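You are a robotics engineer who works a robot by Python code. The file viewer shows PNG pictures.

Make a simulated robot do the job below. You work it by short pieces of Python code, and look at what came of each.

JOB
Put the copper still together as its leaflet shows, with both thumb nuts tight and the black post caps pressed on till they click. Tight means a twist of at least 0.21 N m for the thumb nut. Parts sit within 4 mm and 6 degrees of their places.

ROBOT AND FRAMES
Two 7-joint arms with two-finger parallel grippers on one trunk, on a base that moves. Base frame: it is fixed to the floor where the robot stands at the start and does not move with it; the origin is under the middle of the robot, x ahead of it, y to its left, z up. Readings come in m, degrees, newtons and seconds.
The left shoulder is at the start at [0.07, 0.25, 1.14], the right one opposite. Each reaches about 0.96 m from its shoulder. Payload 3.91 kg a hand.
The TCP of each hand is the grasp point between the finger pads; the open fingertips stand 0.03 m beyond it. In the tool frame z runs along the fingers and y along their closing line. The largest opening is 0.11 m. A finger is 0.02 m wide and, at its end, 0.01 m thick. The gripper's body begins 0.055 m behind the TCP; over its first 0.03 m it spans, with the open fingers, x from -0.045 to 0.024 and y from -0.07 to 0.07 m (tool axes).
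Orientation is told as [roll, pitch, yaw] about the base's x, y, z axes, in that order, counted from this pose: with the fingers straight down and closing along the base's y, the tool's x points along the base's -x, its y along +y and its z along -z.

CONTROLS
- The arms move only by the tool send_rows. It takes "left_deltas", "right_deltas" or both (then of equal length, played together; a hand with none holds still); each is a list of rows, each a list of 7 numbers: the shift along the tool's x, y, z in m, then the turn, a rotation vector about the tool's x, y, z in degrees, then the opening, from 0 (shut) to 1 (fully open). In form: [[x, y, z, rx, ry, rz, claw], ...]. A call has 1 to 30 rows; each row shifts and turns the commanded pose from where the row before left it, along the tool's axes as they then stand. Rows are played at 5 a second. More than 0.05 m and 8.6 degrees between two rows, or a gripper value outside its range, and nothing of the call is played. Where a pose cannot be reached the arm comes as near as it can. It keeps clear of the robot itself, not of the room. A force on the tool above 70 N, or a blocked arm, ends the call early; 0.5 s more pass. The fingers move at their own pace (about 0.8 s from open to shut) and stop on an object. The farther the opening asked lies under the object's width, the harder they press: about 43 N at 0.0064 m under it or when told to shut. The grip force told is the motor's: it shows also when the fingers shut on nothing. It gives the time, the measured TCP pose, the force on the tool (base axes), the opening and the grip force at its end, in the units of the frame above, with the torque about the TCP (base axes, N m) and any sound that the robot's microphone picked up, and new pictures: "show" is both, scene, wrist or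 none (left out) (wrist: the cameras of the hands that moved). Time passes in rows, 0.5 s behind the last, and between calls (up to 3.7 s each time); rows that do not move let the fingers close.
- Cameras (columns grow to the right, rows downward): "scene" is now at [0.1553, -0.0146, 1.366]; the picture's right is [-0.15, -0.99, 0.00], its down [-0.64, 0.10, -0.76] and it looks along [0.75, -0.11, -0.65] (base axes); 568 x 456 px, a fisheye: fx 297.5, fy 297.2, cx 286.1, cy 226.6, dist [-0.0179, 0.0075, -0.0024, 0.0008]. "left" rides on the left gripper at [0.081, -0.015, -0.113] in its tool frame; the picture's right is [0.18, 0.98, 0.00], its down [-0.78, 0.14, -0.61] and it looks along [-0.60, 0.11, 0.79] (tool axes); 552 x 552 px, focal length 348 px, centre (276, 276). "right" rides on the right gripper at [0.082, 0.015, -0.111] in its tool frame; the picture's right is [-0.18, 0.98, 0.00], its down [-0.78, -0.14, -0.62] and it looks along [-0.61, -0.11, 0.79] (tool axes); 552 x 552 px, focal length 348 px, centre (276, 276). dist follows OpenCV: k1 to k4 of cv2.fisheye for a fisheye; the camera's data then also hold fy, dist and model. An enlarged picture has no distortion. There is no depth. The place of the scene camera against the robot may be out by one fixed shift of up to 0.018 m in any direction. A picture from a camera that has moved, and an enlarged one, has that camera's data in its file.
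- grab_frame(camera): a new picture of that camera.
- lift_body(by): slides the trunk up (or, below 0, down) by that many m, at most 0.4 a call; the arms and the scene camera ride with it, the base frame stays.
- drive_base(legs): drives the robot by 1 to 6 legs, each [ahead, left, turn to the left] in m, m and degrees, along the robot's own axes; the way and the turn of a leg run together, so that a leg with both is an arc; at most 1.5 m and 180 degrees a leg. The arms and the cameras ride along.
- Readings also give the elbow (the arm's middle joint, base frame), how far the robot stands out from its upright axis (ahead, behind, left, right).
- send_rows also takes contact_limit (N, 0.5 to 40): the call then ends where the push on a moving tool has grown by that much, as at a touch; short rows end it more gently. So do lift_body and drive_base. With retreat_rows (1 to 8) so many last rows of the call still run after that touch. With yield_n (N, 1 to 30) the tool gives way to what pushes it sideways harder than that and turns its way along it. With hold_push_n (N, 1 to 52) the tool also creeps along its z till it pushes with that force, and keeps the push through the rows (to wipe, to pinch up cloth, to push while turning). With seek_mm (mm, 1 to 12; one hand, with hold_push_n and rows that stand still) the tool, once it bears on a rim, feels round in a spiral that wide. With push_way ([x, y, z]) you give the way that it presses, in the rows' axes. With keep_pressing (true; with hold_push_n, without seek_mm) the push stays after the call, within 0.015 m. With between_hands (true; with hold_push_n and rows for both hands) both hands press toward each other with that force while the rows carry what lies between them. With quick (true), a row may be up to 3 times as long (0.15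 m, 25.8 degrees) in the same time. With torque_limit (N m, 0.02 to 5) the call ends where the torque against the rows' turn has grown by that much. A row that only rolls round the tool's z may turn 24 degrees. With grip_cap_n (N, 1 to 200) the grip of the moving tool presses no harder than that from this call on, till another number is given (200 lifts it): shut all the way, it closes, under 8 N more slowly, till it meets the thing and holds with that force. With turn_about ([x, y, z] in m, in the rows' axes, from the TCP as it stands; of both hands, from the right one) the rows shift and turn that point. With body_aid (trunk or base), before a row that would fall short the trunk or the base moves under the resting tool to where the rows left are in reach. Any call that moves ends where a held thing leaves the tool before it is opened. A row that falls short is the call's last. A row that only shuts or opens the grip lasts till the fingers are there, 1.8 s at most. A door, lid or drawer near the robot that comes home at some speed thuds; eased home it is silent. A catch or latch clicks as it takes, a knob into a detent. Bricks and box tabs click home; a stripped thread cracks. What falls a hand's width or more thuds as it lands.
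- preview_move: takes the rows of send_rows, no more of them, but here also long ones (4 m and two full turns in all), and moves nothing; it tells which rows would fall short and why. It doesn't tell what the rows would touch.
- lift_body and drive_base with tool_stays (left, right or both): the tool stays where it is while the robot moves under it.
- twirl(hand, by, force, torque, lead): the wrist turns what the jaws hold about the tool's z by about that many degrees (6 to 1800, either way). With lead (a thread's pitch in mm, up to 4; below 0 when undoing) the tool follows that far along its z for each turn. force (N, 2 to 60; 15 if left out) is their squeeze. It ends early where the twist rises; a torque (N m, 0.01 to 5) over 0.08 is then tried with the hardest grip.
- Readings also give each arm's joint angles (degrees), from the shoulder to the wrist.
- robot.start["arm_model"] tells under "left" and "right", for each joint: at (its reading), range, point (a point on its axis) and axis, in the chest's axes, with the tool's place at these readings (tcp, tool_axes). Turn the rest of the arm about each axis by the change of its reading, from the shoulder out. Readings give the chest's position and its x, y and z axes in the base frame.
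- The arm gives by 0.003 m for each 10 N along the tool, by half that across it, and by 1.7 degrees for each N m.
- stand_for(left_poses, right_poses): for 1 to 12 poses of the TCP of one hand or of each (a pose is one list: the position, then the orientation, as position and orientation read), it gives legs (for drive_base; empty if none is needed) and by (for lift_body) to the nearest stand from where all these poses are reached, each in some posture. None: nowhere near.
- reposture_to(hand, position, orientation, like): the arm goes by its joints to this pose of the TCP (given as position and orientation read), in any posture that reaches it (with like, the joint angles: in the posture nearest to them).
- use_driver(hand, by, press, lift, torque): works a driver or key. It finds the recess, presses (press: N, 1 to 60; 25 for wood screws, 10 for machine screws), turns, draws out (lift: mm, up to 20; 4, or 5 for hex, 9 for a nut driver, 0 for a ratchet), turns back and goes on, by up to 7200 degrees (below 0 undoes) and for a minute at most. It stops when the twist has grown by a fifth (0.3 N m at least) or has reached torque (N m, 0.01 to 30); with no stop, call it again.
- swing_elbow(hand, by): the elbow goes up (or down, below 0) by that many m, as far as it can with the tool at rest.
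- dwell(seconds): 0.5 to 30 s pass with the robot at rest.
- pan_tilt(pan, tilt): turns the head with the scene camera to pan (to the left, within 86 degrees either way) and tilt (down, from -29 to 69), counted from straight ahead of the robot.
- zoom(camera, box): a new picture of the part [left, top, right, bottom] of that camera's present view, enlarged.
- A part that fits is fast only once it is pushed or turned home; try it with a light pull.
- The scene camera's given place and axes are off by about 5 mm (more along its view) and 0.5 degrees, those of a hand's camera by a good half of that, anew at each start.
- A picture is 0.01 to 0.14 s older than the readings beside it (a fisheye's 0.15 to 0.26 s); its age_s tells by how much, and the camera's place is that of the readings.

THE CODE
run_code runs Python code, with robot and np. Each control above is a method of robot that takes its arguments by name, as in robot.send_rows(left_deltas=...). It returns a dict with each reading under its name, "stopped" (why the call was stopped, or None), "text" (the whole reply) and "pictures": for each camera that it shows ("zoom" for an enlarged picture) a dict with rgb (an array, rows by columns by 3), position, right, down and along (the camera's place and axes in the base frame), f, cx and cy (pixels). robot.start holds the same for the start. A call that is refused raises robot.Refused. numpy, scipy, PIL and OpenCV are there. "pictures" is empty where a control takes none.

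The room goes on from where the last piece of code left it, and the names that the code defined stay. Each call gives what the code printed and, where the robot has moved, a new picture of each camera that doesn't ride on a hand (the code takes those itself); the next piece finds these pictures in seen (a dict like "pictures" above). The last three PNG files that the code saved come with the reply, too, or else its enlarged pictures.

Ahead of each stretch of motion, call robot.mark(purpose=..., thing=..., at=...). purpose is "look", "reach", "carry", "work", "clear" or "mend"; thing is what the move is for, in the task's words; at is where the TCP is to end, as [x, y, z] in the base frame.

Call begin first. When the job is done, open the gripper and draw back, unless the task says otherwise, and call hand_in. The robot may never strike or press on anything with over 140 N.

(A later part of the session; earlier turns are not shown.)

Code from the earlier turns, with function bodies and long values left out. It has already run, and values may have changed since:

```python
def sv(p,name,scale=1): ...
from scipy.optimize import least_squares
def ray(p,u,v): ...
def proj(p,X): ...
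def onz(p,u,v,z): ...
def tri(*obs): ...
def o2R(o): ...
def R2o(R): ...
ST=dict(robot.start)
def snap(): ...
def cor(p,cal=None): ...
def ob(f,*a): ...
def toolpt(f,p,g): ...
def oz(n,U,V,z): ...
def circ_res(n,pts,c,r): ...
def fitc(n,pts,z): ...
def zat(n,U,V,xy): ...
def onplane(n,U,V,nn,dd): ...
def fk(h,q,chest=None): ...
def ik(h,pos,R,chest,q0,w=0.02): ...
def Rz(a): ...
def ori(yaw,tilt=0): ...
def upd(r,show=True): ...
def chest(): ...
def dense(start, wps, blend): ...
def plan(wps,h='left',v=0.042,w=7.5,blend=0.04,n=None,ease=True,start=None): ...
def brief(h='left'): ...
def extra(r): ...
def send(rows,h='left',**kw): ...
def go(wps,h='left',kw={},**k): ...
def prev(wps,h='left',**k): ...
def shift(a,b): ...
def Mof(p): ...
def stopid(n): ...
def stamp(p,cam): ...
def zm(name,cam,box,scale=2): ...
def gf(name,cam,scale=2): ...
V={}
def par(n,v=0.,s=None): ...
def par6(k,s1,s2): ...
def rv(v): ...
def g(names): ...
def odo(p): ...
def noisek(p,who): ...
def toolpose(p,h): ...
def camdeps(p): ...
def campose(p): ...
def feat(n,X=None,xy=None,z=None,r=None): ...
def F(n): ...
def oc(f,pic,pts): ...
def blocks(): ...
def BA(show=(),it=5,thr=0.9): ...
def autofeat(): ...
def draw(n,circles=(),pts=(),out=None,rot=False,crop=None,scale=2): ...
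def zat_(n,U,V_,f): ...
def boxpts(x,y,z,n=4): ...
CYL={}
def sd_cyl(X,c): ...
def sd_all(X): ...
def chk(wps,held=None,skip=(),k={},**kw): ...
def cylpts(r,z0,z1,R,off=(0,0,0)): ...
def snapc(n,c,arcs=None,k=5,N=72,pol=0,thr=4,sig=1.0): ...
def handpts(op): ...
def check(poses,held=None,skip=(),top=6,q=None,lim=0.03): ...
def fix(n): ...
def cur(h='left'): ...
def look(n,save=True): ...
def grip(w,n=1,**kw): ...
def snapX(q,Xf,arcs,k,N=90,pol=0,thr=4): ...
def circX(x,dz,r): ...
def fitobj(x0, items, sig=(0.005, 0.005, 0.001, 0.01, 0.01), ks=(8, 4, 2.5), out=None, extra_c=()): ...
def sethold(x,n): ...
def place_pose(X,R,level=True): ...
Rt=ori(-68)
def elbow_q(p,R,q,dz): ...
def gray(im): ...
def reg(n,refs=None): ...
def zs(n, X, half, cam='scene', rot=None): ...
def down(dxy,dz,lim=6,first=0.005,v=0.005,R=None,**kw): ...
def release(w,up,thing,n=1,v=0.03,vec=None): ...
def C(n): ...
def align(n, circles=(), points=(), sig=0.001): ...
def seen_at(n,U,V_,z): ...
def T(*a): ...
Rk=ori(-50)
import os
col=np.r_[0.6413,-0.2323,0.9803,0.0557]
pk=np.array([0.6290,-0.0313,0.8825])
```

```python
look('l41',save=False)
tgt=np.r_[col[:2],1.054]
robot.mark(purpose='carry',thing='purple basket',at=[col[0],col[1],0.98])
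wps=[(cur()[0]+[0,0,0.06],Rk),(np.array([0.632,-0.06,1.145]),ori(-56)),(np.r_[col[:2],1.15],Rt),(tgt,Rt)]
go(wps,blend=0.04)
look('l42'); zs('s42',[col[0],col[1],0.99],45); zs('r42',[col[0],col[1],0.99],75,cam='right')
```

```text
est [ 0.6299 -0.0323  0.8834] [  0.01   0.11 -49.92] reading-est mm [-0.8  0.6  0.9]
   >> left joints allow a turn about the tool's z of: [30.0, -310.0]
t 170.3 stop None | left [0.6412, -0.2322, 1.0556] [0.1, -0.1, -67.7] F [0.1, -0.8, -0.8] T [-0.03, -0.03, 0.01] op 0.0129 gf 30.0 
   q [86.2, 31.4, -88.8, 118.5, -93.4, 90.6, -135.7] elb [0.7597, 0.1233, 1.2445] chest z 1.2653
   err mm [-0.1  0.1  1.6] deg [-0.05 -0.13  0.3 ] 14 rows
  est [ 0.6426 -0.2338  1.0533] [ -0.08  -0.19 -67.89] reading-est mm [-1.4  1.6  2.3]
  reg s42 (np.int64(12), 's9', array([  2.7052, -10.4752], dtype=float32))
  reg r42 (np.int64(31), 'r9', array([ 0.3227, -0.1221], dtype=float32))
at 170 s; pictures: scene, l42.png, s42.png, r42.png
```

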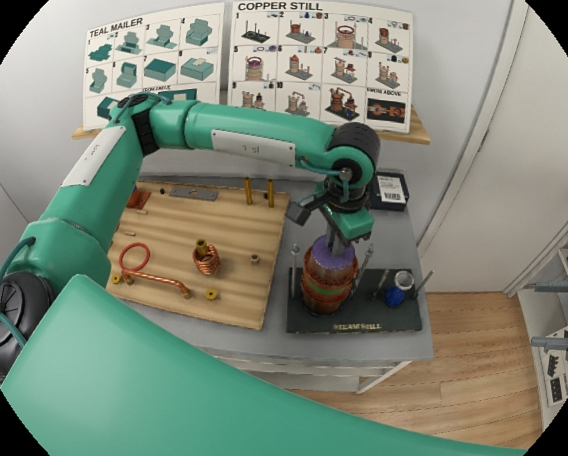

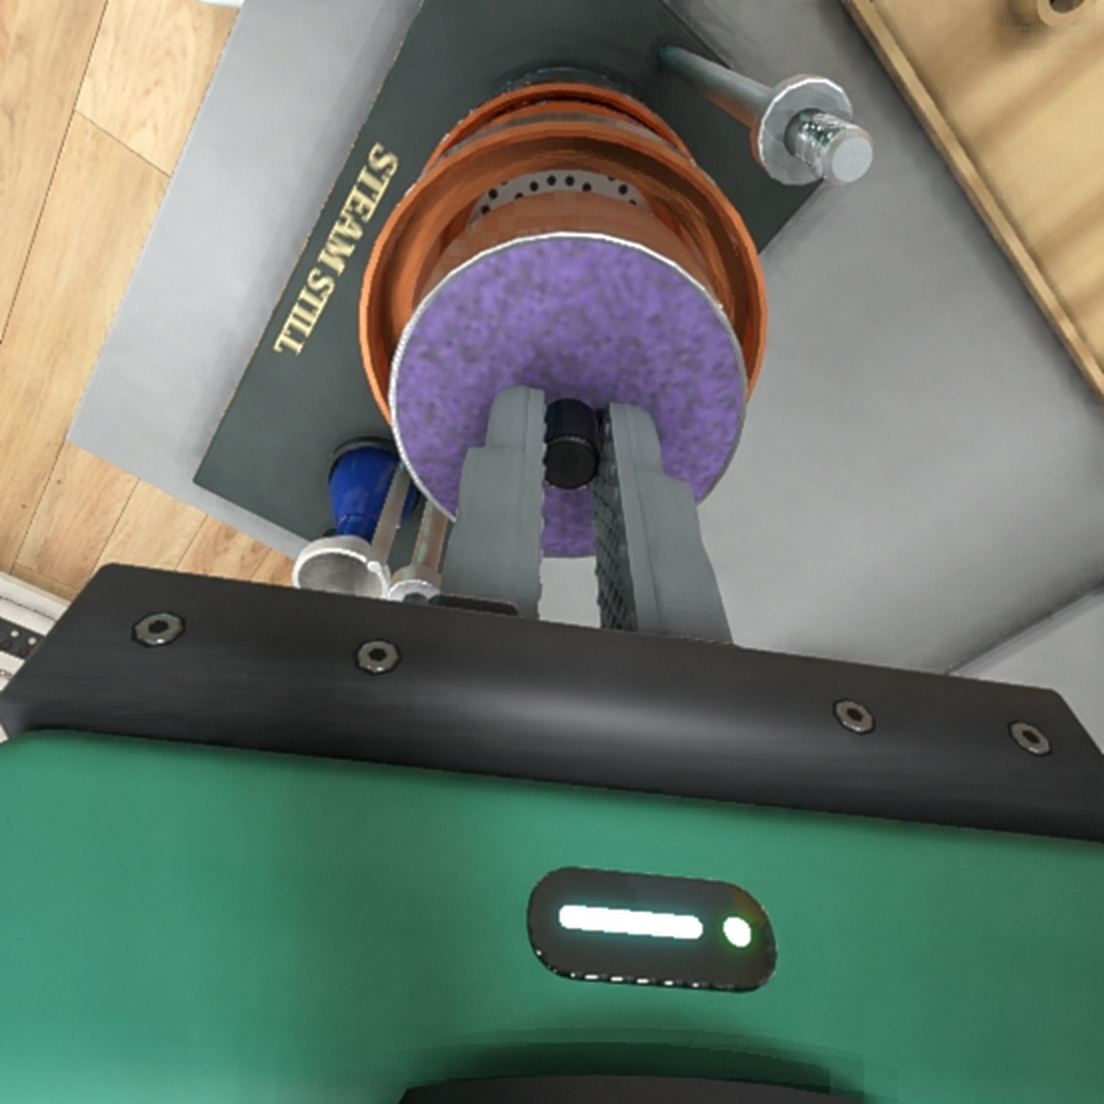

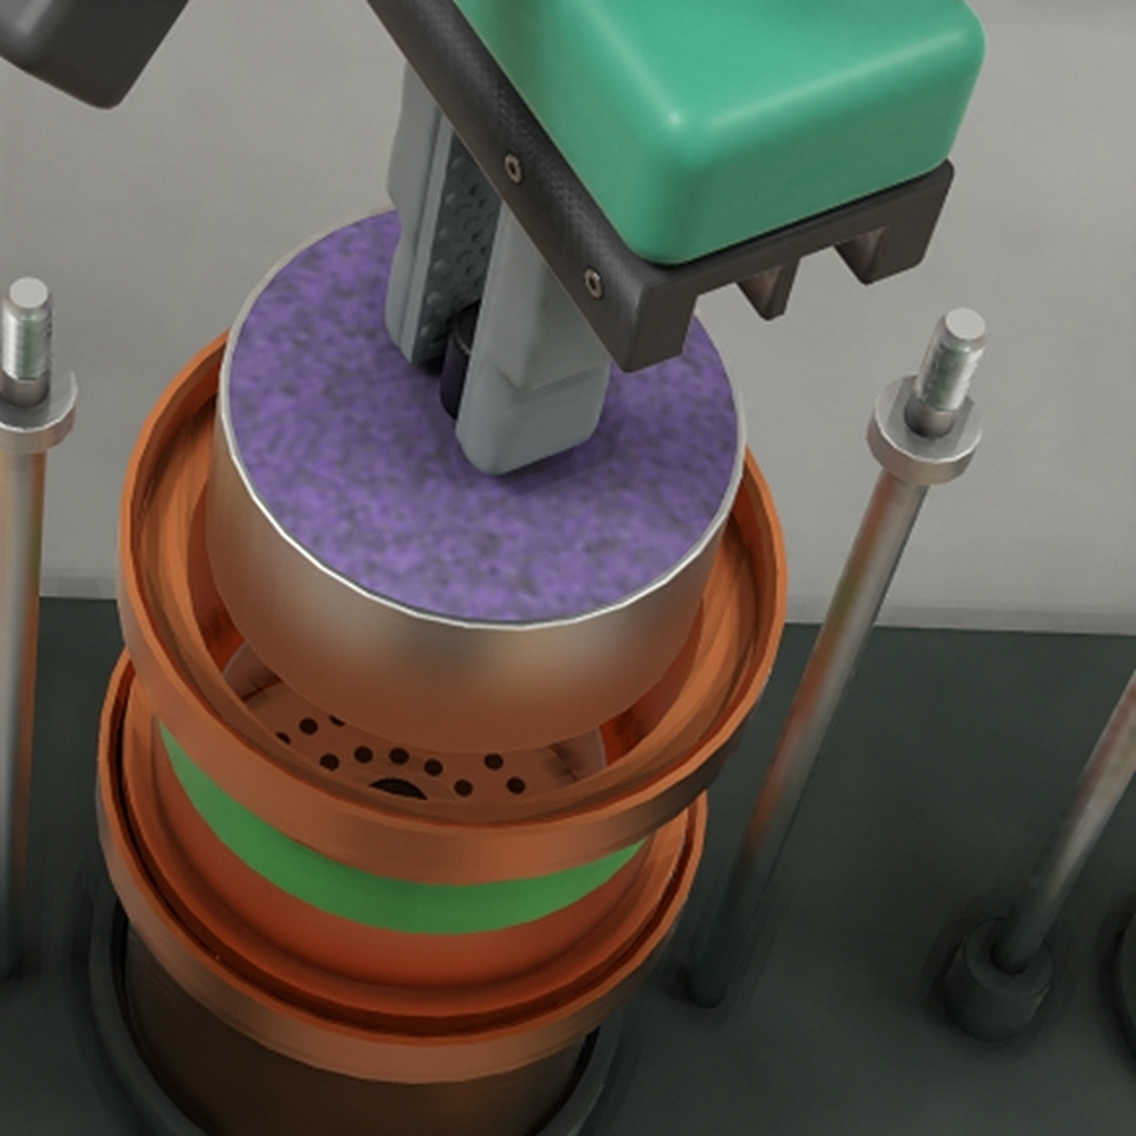

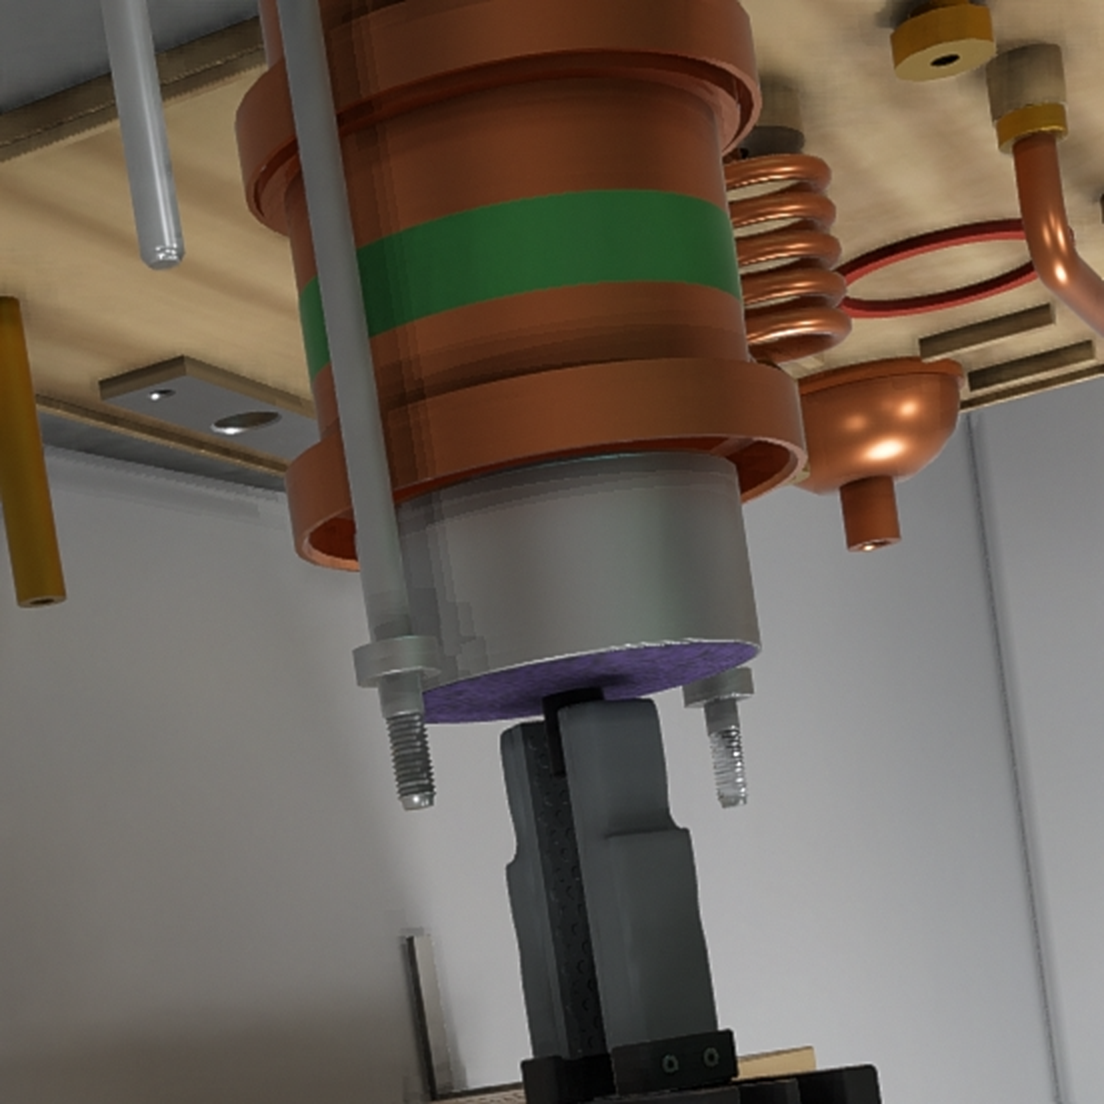

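```python
align('l42',circles=[(col,[(360,305),(768,305),(565,123),(400,200),(725,195)])],points=[('rod1',851,160)])
align('s42',circles=[(col,[(118,540),(788,570),(470,826),(640,790),(250,757),(170,385)])],points=[('rod1',29,294),('rod2',965,324)])
align('r42',points=[('rod1',733,803),('rod2',417,803),('post1',163,261)])
xb=fitobj([0.642,-0.233,1.018],[('l42',0,0.0417,[(389,395),(749,400),(565,234),(565,556),(440,280),(690,275)],'pts'),('s42',0,0.0417,[(219,385),(747,430),(510,628),(340,218),(300,550),(660,588)],'pts'),('r42',0,0.0417,[(761,648),(480,723),(600,648)],'pts'),('s42',-0.039,0.0417,[(470,752),(600,718),(290,680)],'pts')],sig=(0.005,0.005,0.003,0.01,0.01),extra_c=[col])
print((xb[:3]-col[:3])*1e3)
```

```text
align l42 [-0.   1.4  0.3] rms 0.68
  align s42 [ 0.2 -0.8 -0.6] rms 1.81
  align r42 [-0.3 -0.4  0.2] rms 0.46
  fit [ 0.6417 -0.2323  1.019 ] tilt [ 0.38 -0.68] sd [0.2 0.3 0.3] [0.6 0.5] n [6, 6, 3, 3] rms 1.65
[ 0.3744  0.025  38.6798]
at 170 s; pictures: l42.png, s42.png, r42.png
```

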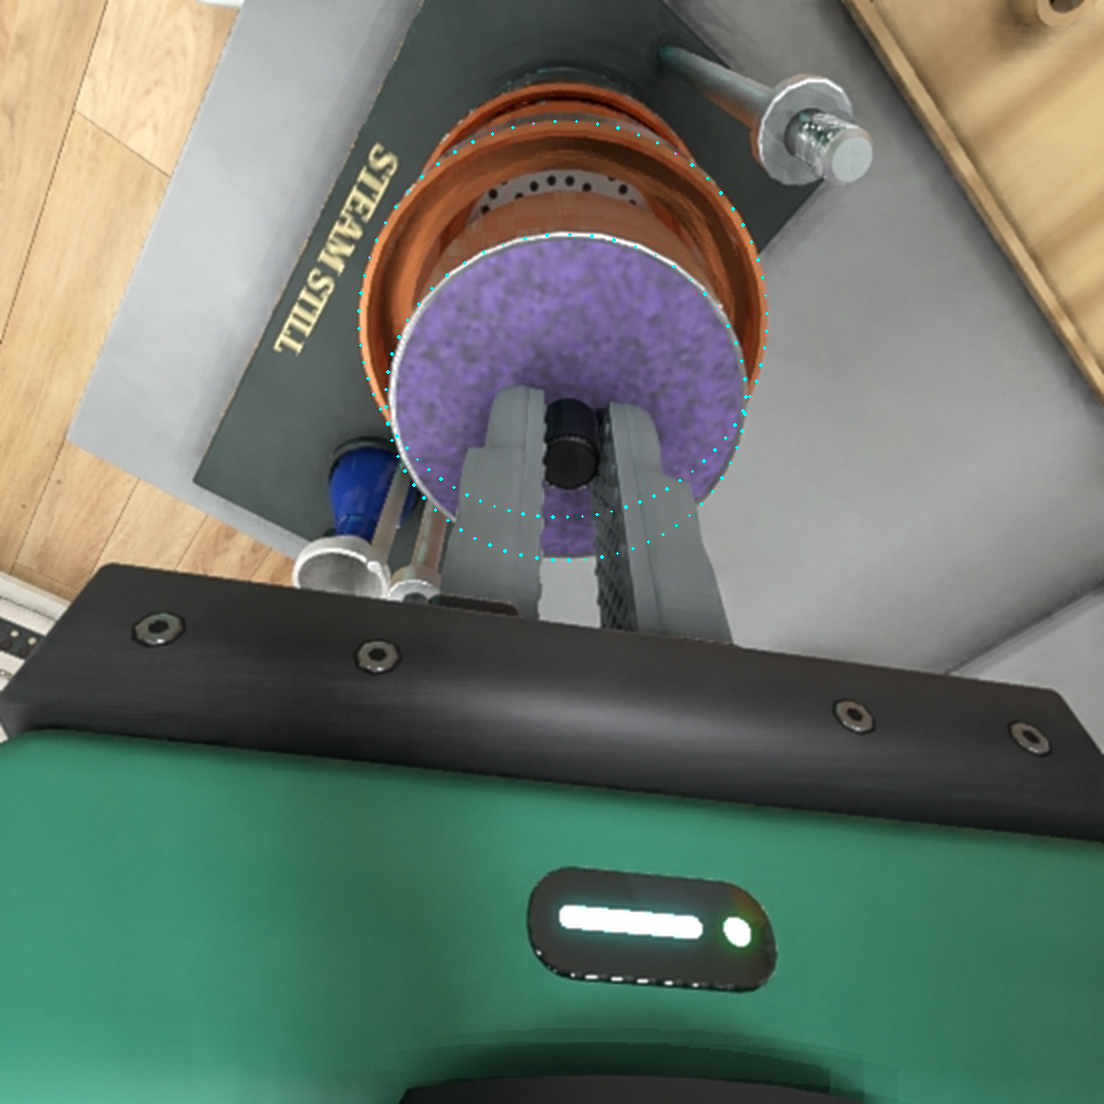

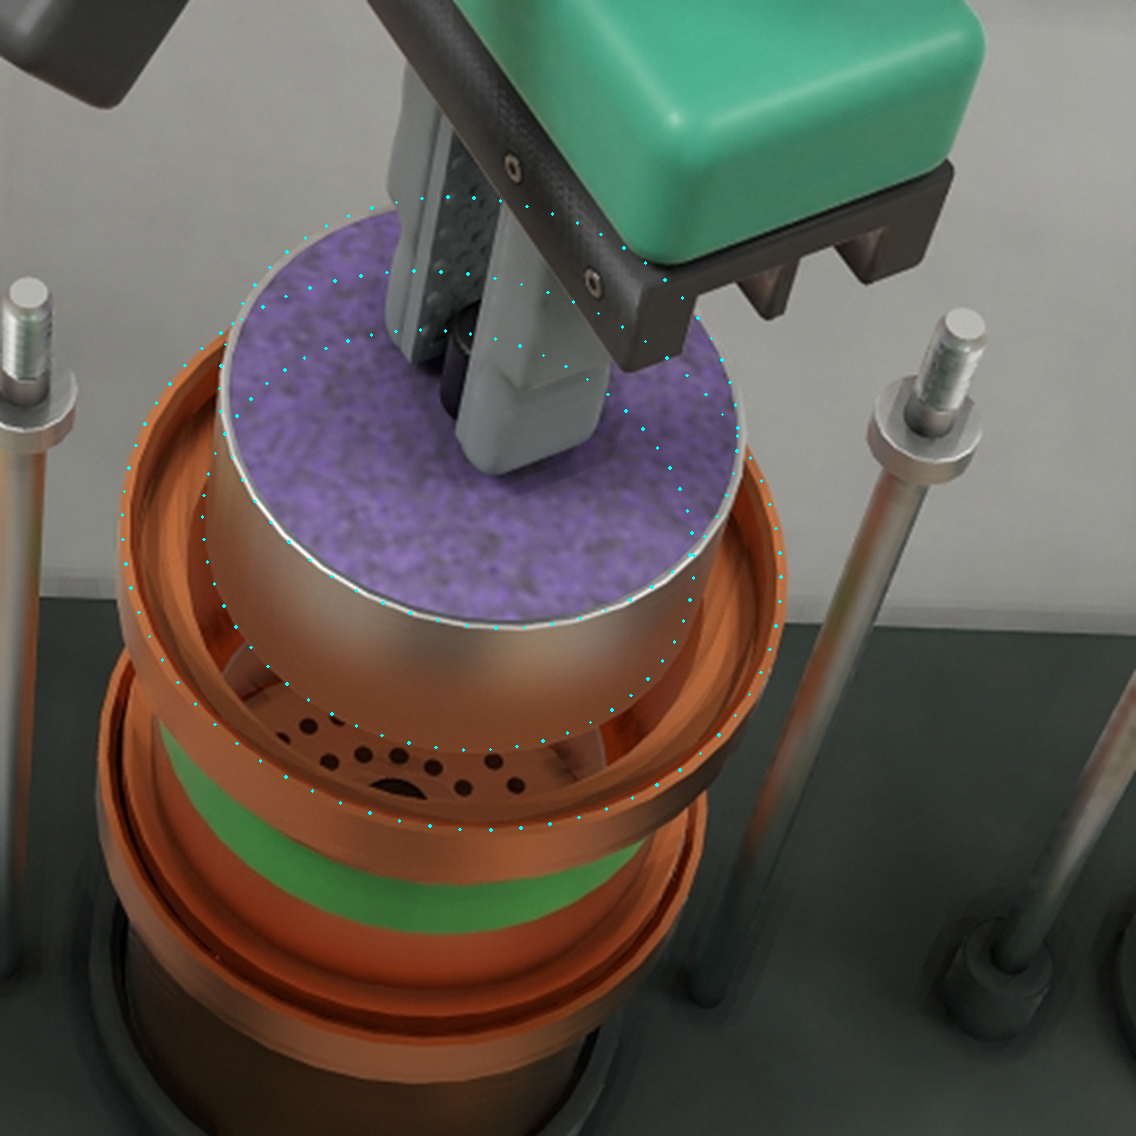

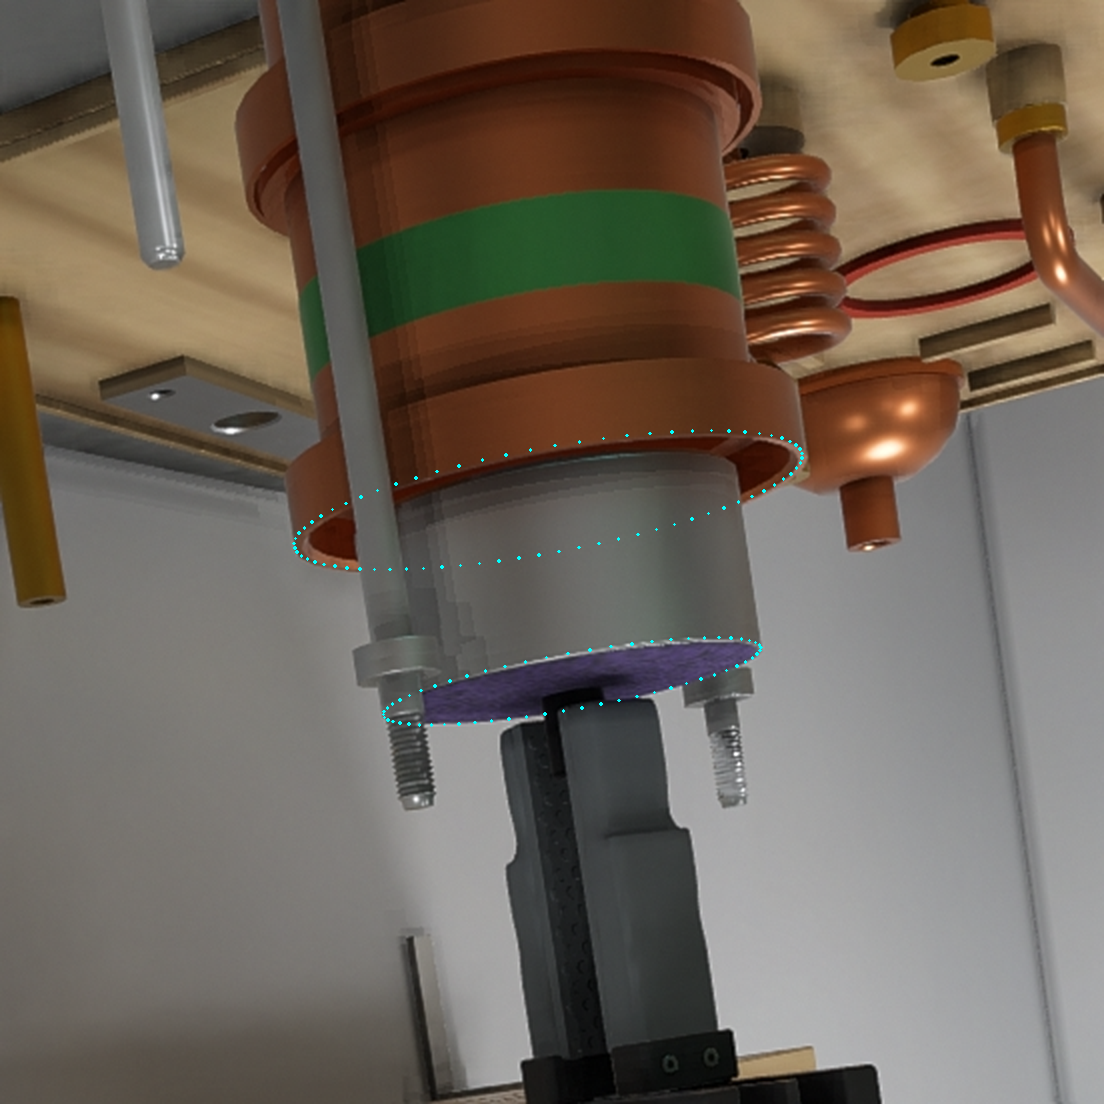

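```python
robot.mark(purpose='carry',thing='purple basket',at=[col[0],col[1],0.98])
down((-0.0009,-0.0007),0.082,lim=5)
print(cur()[0])
```

```text
>> left joints allow a turn about the tool's z of: [30.0, -320.0]
   >> stopped in row 17 (left hand): the force on the tool changed by as much as was asked; the commanded pose now lies on the row's line, as far along as the tool got
t 174.1 stop stopped in row 17 (left hand): the force on the tool changed by as much as was asked; the commanded pose now lies on the row's line, as far along as the tool got | left [0.6389, -0.2322, 0.9846] [0.0, -0.1, -67.7] F [-0.3, -0.3, -1.9] T [0.04, -0.02, 0.02] op 0.0129 gf 29.8 
   q [80.8, 30.9, -94.1, 117.2, -101.3, 85.6, -135.8] elb [0.7546, 0.1207, 1.2102] chest z 1.2648
   err mm [-2.8  2.3 13.3] deg [ 0.11 -0.04  0.19] 17 rows
[ 0.6389 -0.2322  0.9846]
at 174 s; pictures: scene
```

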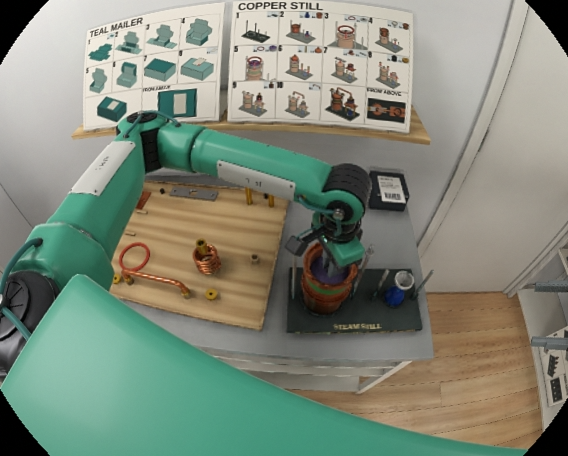

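```python
look('l43'); zs('s43',[col[0],col[1],0.97],45)
align('l43',circles=[])  if False else None
draw('l43',circles=[col,np.r_[col[:2],0.948,0.0417],np.r_[col[:2],0.970,0.0439]])
```

```text
est [ 0.6396 -0.2339  0.9834] [ -0.03  -0.12 -67.69] reading-est mm [-0.7  1.7  1.2]
  reg s43 (np.int64(10), 's9', array([  3.4766, -11.2048], dtype=float32))
at 174 s; pictures: s43.png, l43.png
```

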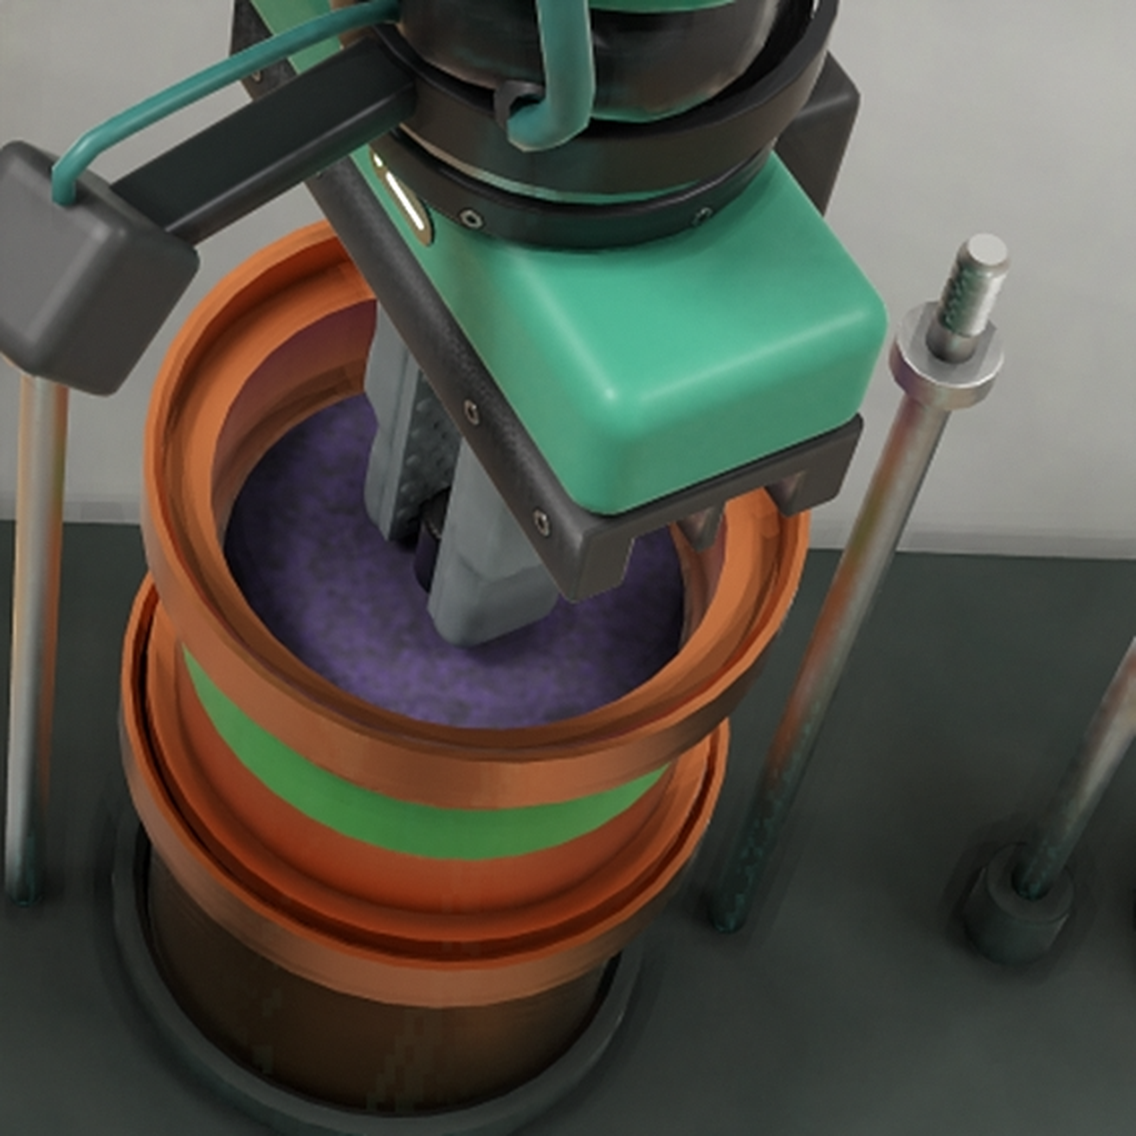

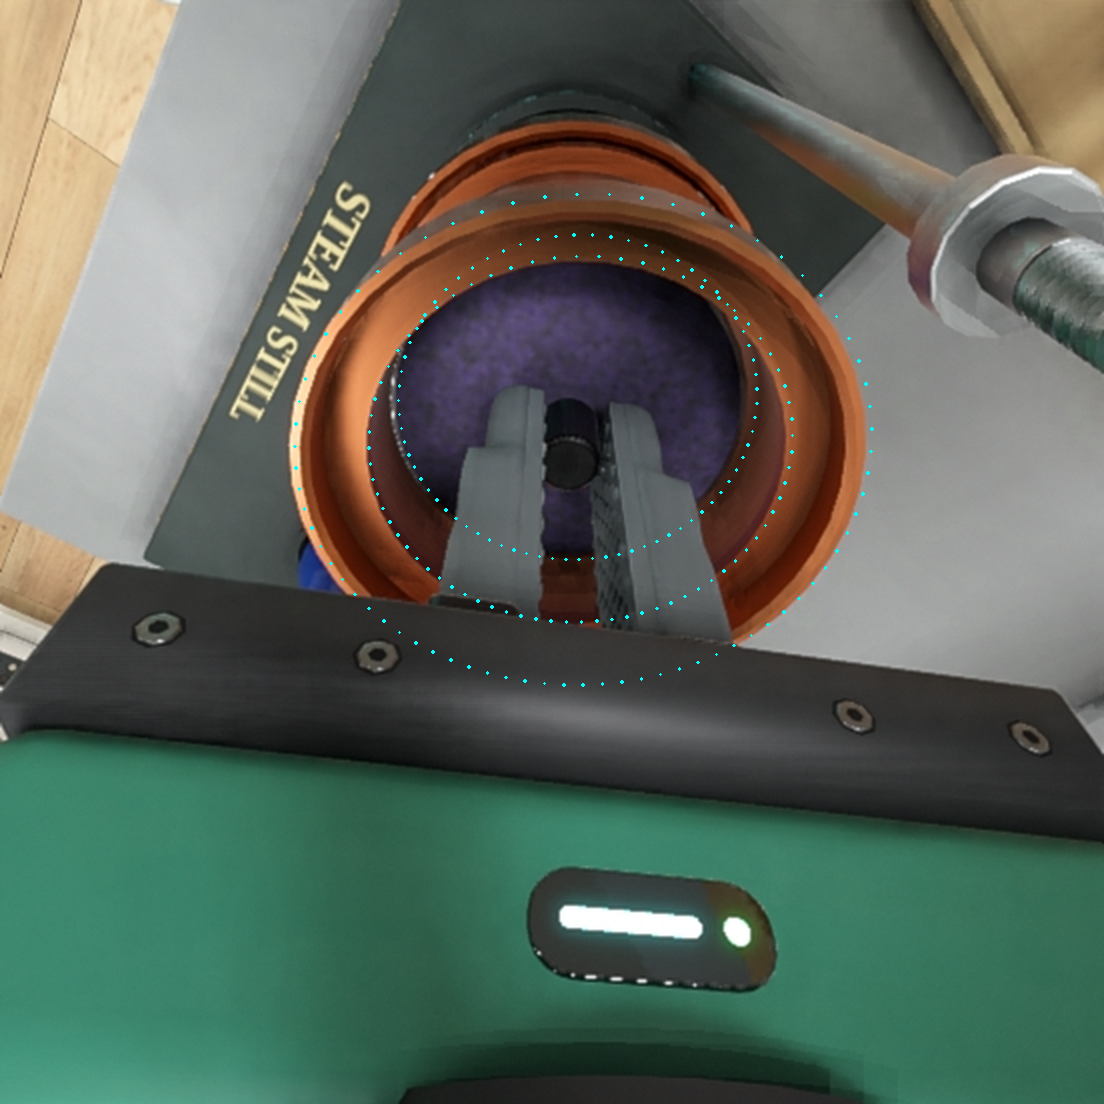

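```python
g=F('gLO'); print(g)
p=cur()[0]
for yaw in (0,10,20):
    Rg=ori(yaw)
    wps=[(np.r_[p[:2],1.105],Rt,0.03),(np.array([0.69,-0.10,1.105]),ori(-50),0.04),(np.array([g[0]-0.01,g[1]-0.03,0.98]),Rg,0.05),(np.r_[g[:2],0.875],Rg,0.05),(np.r_[g[:2],0.84],Rg,0.05)]
    chk(wps,k=dict(blend=0.04),skip=(('f','boiler'),))
print(list(handpts(0.05).keys()))
```

```text
[0.7686 0.306  0.8127 0.0517]
  clear: [(('finger', 'boiler'), -7, 0), (('finger', 'board'), -1, 20), (('body', 'rod2'), 20, 0), (('finger', 'rod1'), 28, 4)] ik err 0.0 q [  70.   93. -109.  102.  -98.   52. -144.] elb [0.52 0.46 1.26]
   21 rows: every row is in reach
  clear: [(('finger', 'boiler'), -7, 0), (('finger', 'board'), -1, 20), (('body', 'rod2'), 20, 0), (('finger', 'rod1'), 28, 4)] ik err 0.0 q [  70.   93. -109.  102.  -98.   52. -134.] elb [0.52 0.46 1.26]
   21 rows: every row is in reach
  clear: [(('finger', 'boiler'), -7, 0), (('finger', 'board'), -1, 20), (('body', 'rod2'), 20, 0), (('finger', 'rod1'), 28, 4)] ik err 0.0 q [  70.   93. -109.  102.  -98.   52. -124.] elb [0.52 0.46 1.26]
   21 rows: every row is in reach
['finger', 'body', 'ring']
at 174 s; pictures: scene
```

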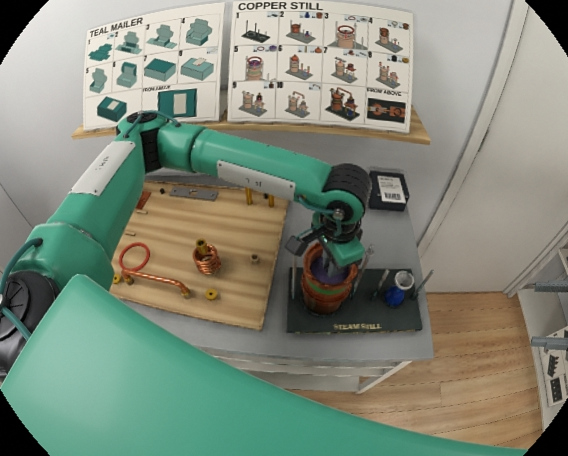

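```python
def leave(w,wps,thing,nxt,n=1,split=1,**k):
    # open, then flow along wps; marks 'clear' for the first rows and 'reach' for the rest
    p,R,_=cur(); rows,poses=plan(wps,start=(p,R,w),**k)
    robot.mark(purpose='clear',thing=thing,at=np.array(wps[0][0]).tolist())
    return rows,poses
p=cur()[0]; Rg=ori(0)
release(0.03,0.035,'purple basket')
robot.mark(purpose='reach',thing='second red gasket',at=[g[0],g[1],0.838])
wps=[(np.r_[p[:2],1.105],Rt,0.03),(np.array([0.69,-0.10,1.105]),ori(-50),0.04),(np.array([g[0]-0.01,g[1]-0.03,0.98]),Rg,0.05),(np.r_[g[:2],0.878],Rg,0.05)]
look('l44')
go(wps,blend=0.04,kw=dict(grip_cap_n=200))
look('l45'); zs('s45',[col[0],col[1],0.97],45)
```

```text
>> left joints allow a turn about the tool's z of: [30.0, -310.0]
t 175.6 stop None | left [0.6412, -0.2318, 1.0212] [0.0, -0.1, -67.7] F [0.2, 0.8, 0.1] T [-0.03, -0.02, -0.01] op 0.03 gf 0.0 
   q [83.7, 31.1, -91.6, 118.0, -97.3, 88.1, -135.8] elb [0.7571, 0.1242, 1.2258] chest z 1.2649
Traceback (most recent call last):
  File "code75", line 11, in <module>
    look('l44')
    ~~~~^^^^^^^
  File "code27", line 10, in look
    fix(n)
    ~~~^^^
  File "code27", line 3, in fix
    t,R=toolpose(P[n],'left'); EST['p']=t; EST['R']=R; EST['clock']=ST['clock']; print('  est',t,R2o(R).round(2),'reading-est mm',((np.array(ST['left_position'])-t)*1e3).round(1))
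        ~~~~~~~~^^^^^^^^^^^^^
  File "code21", line 37, in toolpose
    n=g(noisek(p,h)); t=t+n[:3]; R=rv(n[3:])@R
TypeError: 'numpy.ndarray' object is not callable
at 176 s; pictures: scene, l44.png
```

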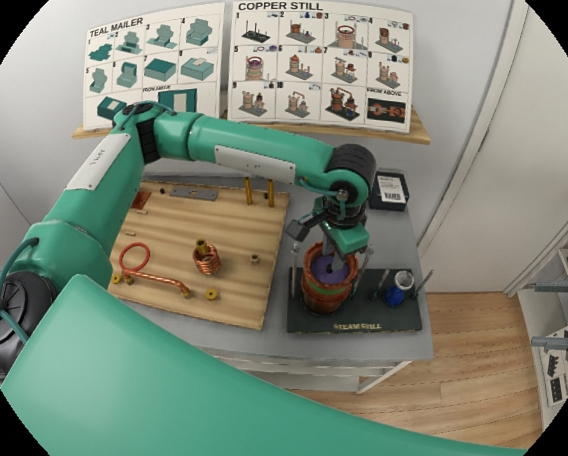

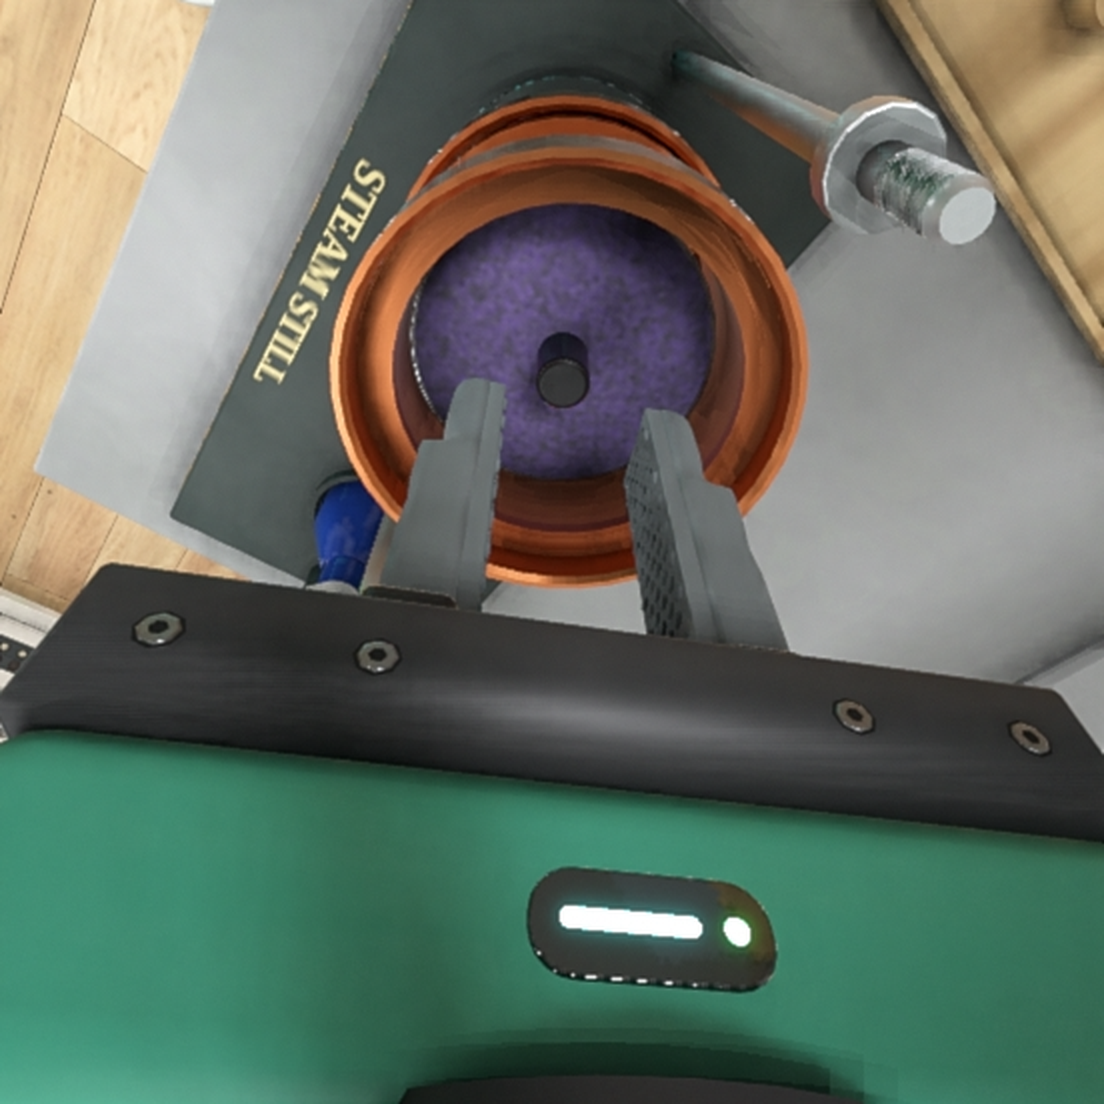

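```python
import linecache,re
gL=g.copy()
src={}
for i in range(0,80):
    L=linecache.getlines('code%d'%i)
    if L: src[i]=''.join(L)
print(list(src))
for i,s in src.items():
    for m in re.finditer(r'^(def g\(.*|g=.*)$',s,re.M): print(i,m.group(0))
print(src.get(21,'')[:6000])
```

```text
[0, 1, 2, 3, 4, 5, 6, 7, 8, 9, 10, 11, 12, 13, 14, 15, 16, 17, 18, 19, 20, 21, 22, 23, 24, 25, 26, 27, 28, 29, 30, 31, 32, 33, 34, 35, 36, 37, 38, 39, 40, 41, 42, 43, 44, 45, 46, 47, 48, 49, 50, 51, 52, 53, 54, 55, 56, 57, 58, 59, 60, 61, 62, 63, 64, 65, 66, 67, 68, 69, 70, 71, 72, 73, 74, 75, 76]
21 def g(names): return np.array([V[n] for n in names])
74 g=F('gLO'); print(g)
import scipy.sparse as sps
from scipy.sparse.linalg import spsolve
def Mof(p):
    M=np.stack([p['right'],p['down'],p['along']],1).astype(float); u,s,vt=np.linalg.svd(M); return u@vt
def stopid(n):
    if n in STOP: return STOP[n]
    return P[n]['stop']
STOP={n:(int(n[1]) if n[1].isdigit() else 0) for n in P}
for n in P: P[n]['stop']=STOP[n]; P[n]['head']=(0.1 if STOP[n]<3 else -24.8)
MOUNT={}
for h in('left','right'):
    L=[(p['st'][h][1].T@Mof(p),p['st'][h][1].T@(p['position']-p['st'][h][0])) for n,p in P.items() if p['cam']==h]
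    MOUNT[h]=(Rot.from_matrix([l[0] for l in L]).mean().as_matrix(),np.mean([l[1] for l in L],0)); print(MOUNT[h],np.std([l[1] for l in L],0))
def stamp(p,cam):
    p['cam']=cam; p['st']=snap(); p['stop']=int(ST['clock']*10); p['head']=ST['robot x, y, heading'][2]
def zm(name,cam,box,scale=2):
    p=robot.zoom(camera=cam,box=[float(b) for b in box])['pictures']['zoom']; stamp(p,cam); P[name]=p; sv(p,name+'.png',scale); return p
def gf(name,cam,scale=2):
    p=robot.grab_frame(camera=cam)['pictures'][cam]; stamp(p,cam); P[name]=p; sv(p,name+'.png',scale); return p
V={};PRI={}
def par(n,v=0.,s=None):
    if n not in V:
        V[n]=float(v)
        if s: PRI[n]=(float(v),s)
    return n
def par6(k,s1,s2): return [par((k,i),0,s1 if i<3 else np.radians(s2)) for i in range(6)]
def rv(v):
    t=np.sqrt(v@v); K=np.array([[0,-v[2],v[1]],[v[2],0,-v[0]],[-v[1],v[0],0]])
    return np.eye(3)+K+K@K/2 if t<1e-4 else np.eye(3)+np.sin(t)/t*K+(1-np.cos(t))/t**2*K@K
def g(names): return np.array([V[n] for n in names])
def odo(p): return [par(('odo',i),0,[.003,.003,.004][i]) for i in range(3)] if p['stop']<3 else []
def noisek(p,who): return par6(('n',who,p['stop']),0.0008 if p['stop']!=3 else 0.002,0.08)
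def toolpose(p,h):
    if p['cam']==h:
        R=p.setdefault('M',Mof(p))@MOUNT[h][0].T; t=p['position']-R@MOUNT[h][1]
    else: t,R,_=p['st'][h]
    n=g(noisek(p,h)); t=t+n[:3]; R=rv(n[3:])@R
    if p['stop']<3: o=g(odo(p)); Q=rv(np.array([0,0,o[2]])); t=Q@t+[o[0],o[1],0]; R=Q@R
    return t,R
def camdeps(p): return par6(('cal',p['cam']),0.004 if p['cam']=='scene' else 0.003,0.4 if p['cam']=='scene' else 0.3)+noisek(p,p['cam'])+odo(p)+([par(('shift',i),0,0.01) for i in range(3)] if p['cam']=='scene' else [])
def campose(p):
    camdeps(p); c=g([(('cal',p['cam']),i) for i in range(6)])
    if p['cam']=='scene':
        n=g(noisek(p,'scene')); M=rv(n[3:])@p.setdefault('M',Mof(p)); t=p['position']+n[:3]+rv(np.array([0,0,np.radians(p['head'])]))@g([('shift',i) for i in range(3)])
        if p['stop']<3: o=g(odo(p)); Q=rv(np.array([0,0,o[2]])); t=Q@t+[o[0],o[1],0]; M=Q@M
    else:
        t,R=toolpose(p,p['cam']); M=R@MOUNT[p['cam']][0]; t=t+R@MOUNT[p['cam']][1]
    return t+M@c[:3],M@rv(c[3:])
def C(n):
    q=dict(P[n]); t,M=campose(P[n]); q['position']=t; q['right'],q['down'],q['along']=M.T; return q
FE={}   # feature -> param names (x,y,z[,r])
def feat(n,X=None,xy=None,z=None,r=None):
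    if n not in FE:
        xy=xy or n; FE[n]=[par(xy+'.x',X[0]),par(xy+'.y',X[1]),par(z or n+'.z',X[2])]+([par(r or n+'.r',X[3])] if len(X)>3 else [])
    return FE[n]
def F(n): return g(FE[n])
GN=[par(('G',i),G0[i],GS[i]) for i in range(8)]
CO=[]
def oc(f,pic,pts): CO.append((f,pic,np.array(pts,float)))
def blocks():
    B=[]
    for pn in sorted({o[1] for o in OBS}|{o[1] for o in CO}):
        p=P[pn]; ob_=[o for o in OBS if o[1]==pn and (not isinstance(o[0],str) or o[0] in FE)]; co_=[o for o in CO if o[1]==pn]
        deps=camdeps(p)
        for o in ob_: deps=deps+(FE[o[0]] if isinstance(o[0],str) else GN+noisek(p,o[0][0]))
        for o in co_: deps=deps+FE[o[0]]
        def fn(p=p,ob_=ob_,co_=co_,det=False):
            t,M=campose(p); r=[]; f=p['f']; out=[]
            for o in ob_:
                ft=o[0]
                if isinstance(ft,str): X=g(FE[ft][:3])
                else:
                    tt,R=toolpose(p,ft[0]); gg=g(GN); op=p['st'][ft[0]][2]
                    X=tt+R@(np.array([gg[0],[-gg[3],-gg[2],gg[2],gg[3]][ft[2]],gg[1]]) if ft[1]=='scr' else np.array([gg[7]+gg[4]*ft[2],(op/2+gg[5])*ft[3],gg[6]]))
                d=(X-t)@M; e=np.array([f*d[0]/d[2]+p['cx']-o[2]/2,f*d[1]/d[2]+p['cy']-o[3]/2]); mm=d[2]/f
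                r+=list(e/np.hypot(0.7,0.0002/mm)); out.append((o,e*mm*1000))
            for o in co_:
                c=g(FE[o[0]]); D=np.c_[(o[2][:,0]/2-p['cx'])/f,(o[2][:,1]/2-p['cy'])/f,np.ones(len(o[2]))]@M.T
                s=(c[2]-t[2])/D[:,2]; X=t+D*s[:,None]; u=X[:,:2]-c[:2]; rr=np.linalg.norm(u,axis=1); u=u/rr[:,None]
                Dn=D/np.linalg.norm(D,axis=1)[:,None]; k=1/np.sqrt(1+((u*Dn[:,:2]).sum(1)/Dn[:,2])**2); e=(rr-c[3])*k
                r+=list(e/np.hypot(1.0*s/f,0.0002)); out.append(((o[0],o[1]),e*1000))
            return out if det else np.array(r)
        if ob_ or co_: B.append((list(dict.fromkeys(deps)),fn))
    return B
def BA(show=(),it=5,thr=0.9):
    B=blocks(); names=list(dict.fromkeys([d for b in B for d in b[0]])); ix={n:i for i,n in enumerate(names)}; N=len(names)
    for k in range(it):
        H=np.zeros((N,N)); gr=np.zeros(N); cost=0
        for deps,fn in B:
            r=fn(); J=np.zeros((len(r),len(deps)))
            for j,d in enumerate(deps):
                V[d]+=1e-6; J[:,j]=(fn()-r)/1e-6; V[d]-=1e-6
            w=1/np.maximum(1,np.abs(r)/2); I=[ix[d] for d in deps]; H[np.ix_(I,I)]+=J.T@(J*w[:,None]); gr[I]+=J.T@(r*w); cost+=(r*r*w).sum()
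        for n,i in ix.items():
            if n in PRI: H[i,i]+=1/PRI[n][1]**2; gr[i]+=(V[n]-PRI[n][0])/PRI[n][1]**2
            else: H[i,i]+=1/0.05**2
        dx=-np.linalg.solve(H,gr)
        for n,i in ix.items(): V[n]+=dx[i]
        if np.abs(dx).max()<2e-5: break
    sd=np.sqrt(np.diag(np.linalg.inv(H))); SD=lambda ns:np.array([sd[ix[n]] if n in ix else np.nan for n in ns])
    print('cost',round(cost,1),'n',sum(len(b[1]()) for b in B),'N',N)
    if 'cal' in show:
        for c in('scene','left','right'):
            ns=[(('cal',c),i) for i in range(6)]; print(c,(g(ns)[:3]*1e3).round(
at 176 s; pictures: none, as the robot has not moved
```

```python
def g(names): return np.array([V[n] for n in names])
KEEP={k:v for k,v in globals().items() if callable(v) and not k.startswith('_')}
fix('l44')
p=cur()[0]; Rg=ori(0)
robot.mark(purpose='reach',thing='second red gasket',at=[gL[0],gL[1],0.838])
wps=[(np.r_[p[:2],1.105],Rt,0.03),(np.array([0.69,-0.10,1.105]),ori(-50),0.04),(np.array([gL[0]-0.01,gL[1]-0.03,0.98]),Rg,0.05),(np.r_[gL[:2],0.878],Rg,0.05)]
go(wps,blend=0.04,kw=dict(grip_cap_n=200))
look('l45'); zs('s45',[col[0],col[1],0.97],45)
draw('l45',circles=['gLO'],pts=['domeN','cupH1','cupH2','yokeC','yokeL','yokeR','capL','nutL'])
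```

```text
est [ 0.6411 -0.2341  1.0198] [ -0.12  -0.08 -67.81] reading-est mm [0.1 2.3 1.4]
   >> left joints allow a turn about the tool's z of: [20.0, -310.0]
t 180.5 stop None | left [0.7662, 0.3073, 0.8801] [0.0, 0.0, 0.0] F [-0.5, -0.7, -0.2] T [0.01, 0.01, 0.0] op 0.0499 gf 0.0 
   q [68.4, 97.4, -101.7, 106.0, -97.1, 57.3, -144.7] elb [0.5014, 0.4718, 1.2714] chest z 1.2637
   err mm [-2.4  1.3  2.1] deg [0. 0. 0.] 19 rows
  est [0.7666 0.3084 0.8776] [-0.04  0.01 -0.12] reading-est mm [-0.4 -1.1  2.5]
  reg s45 (np.int64(14), 's4b', array([  6.6303, -12.5869], dtype=float32))
at 180 s; pictures: scene, s45.png, l45.png
```

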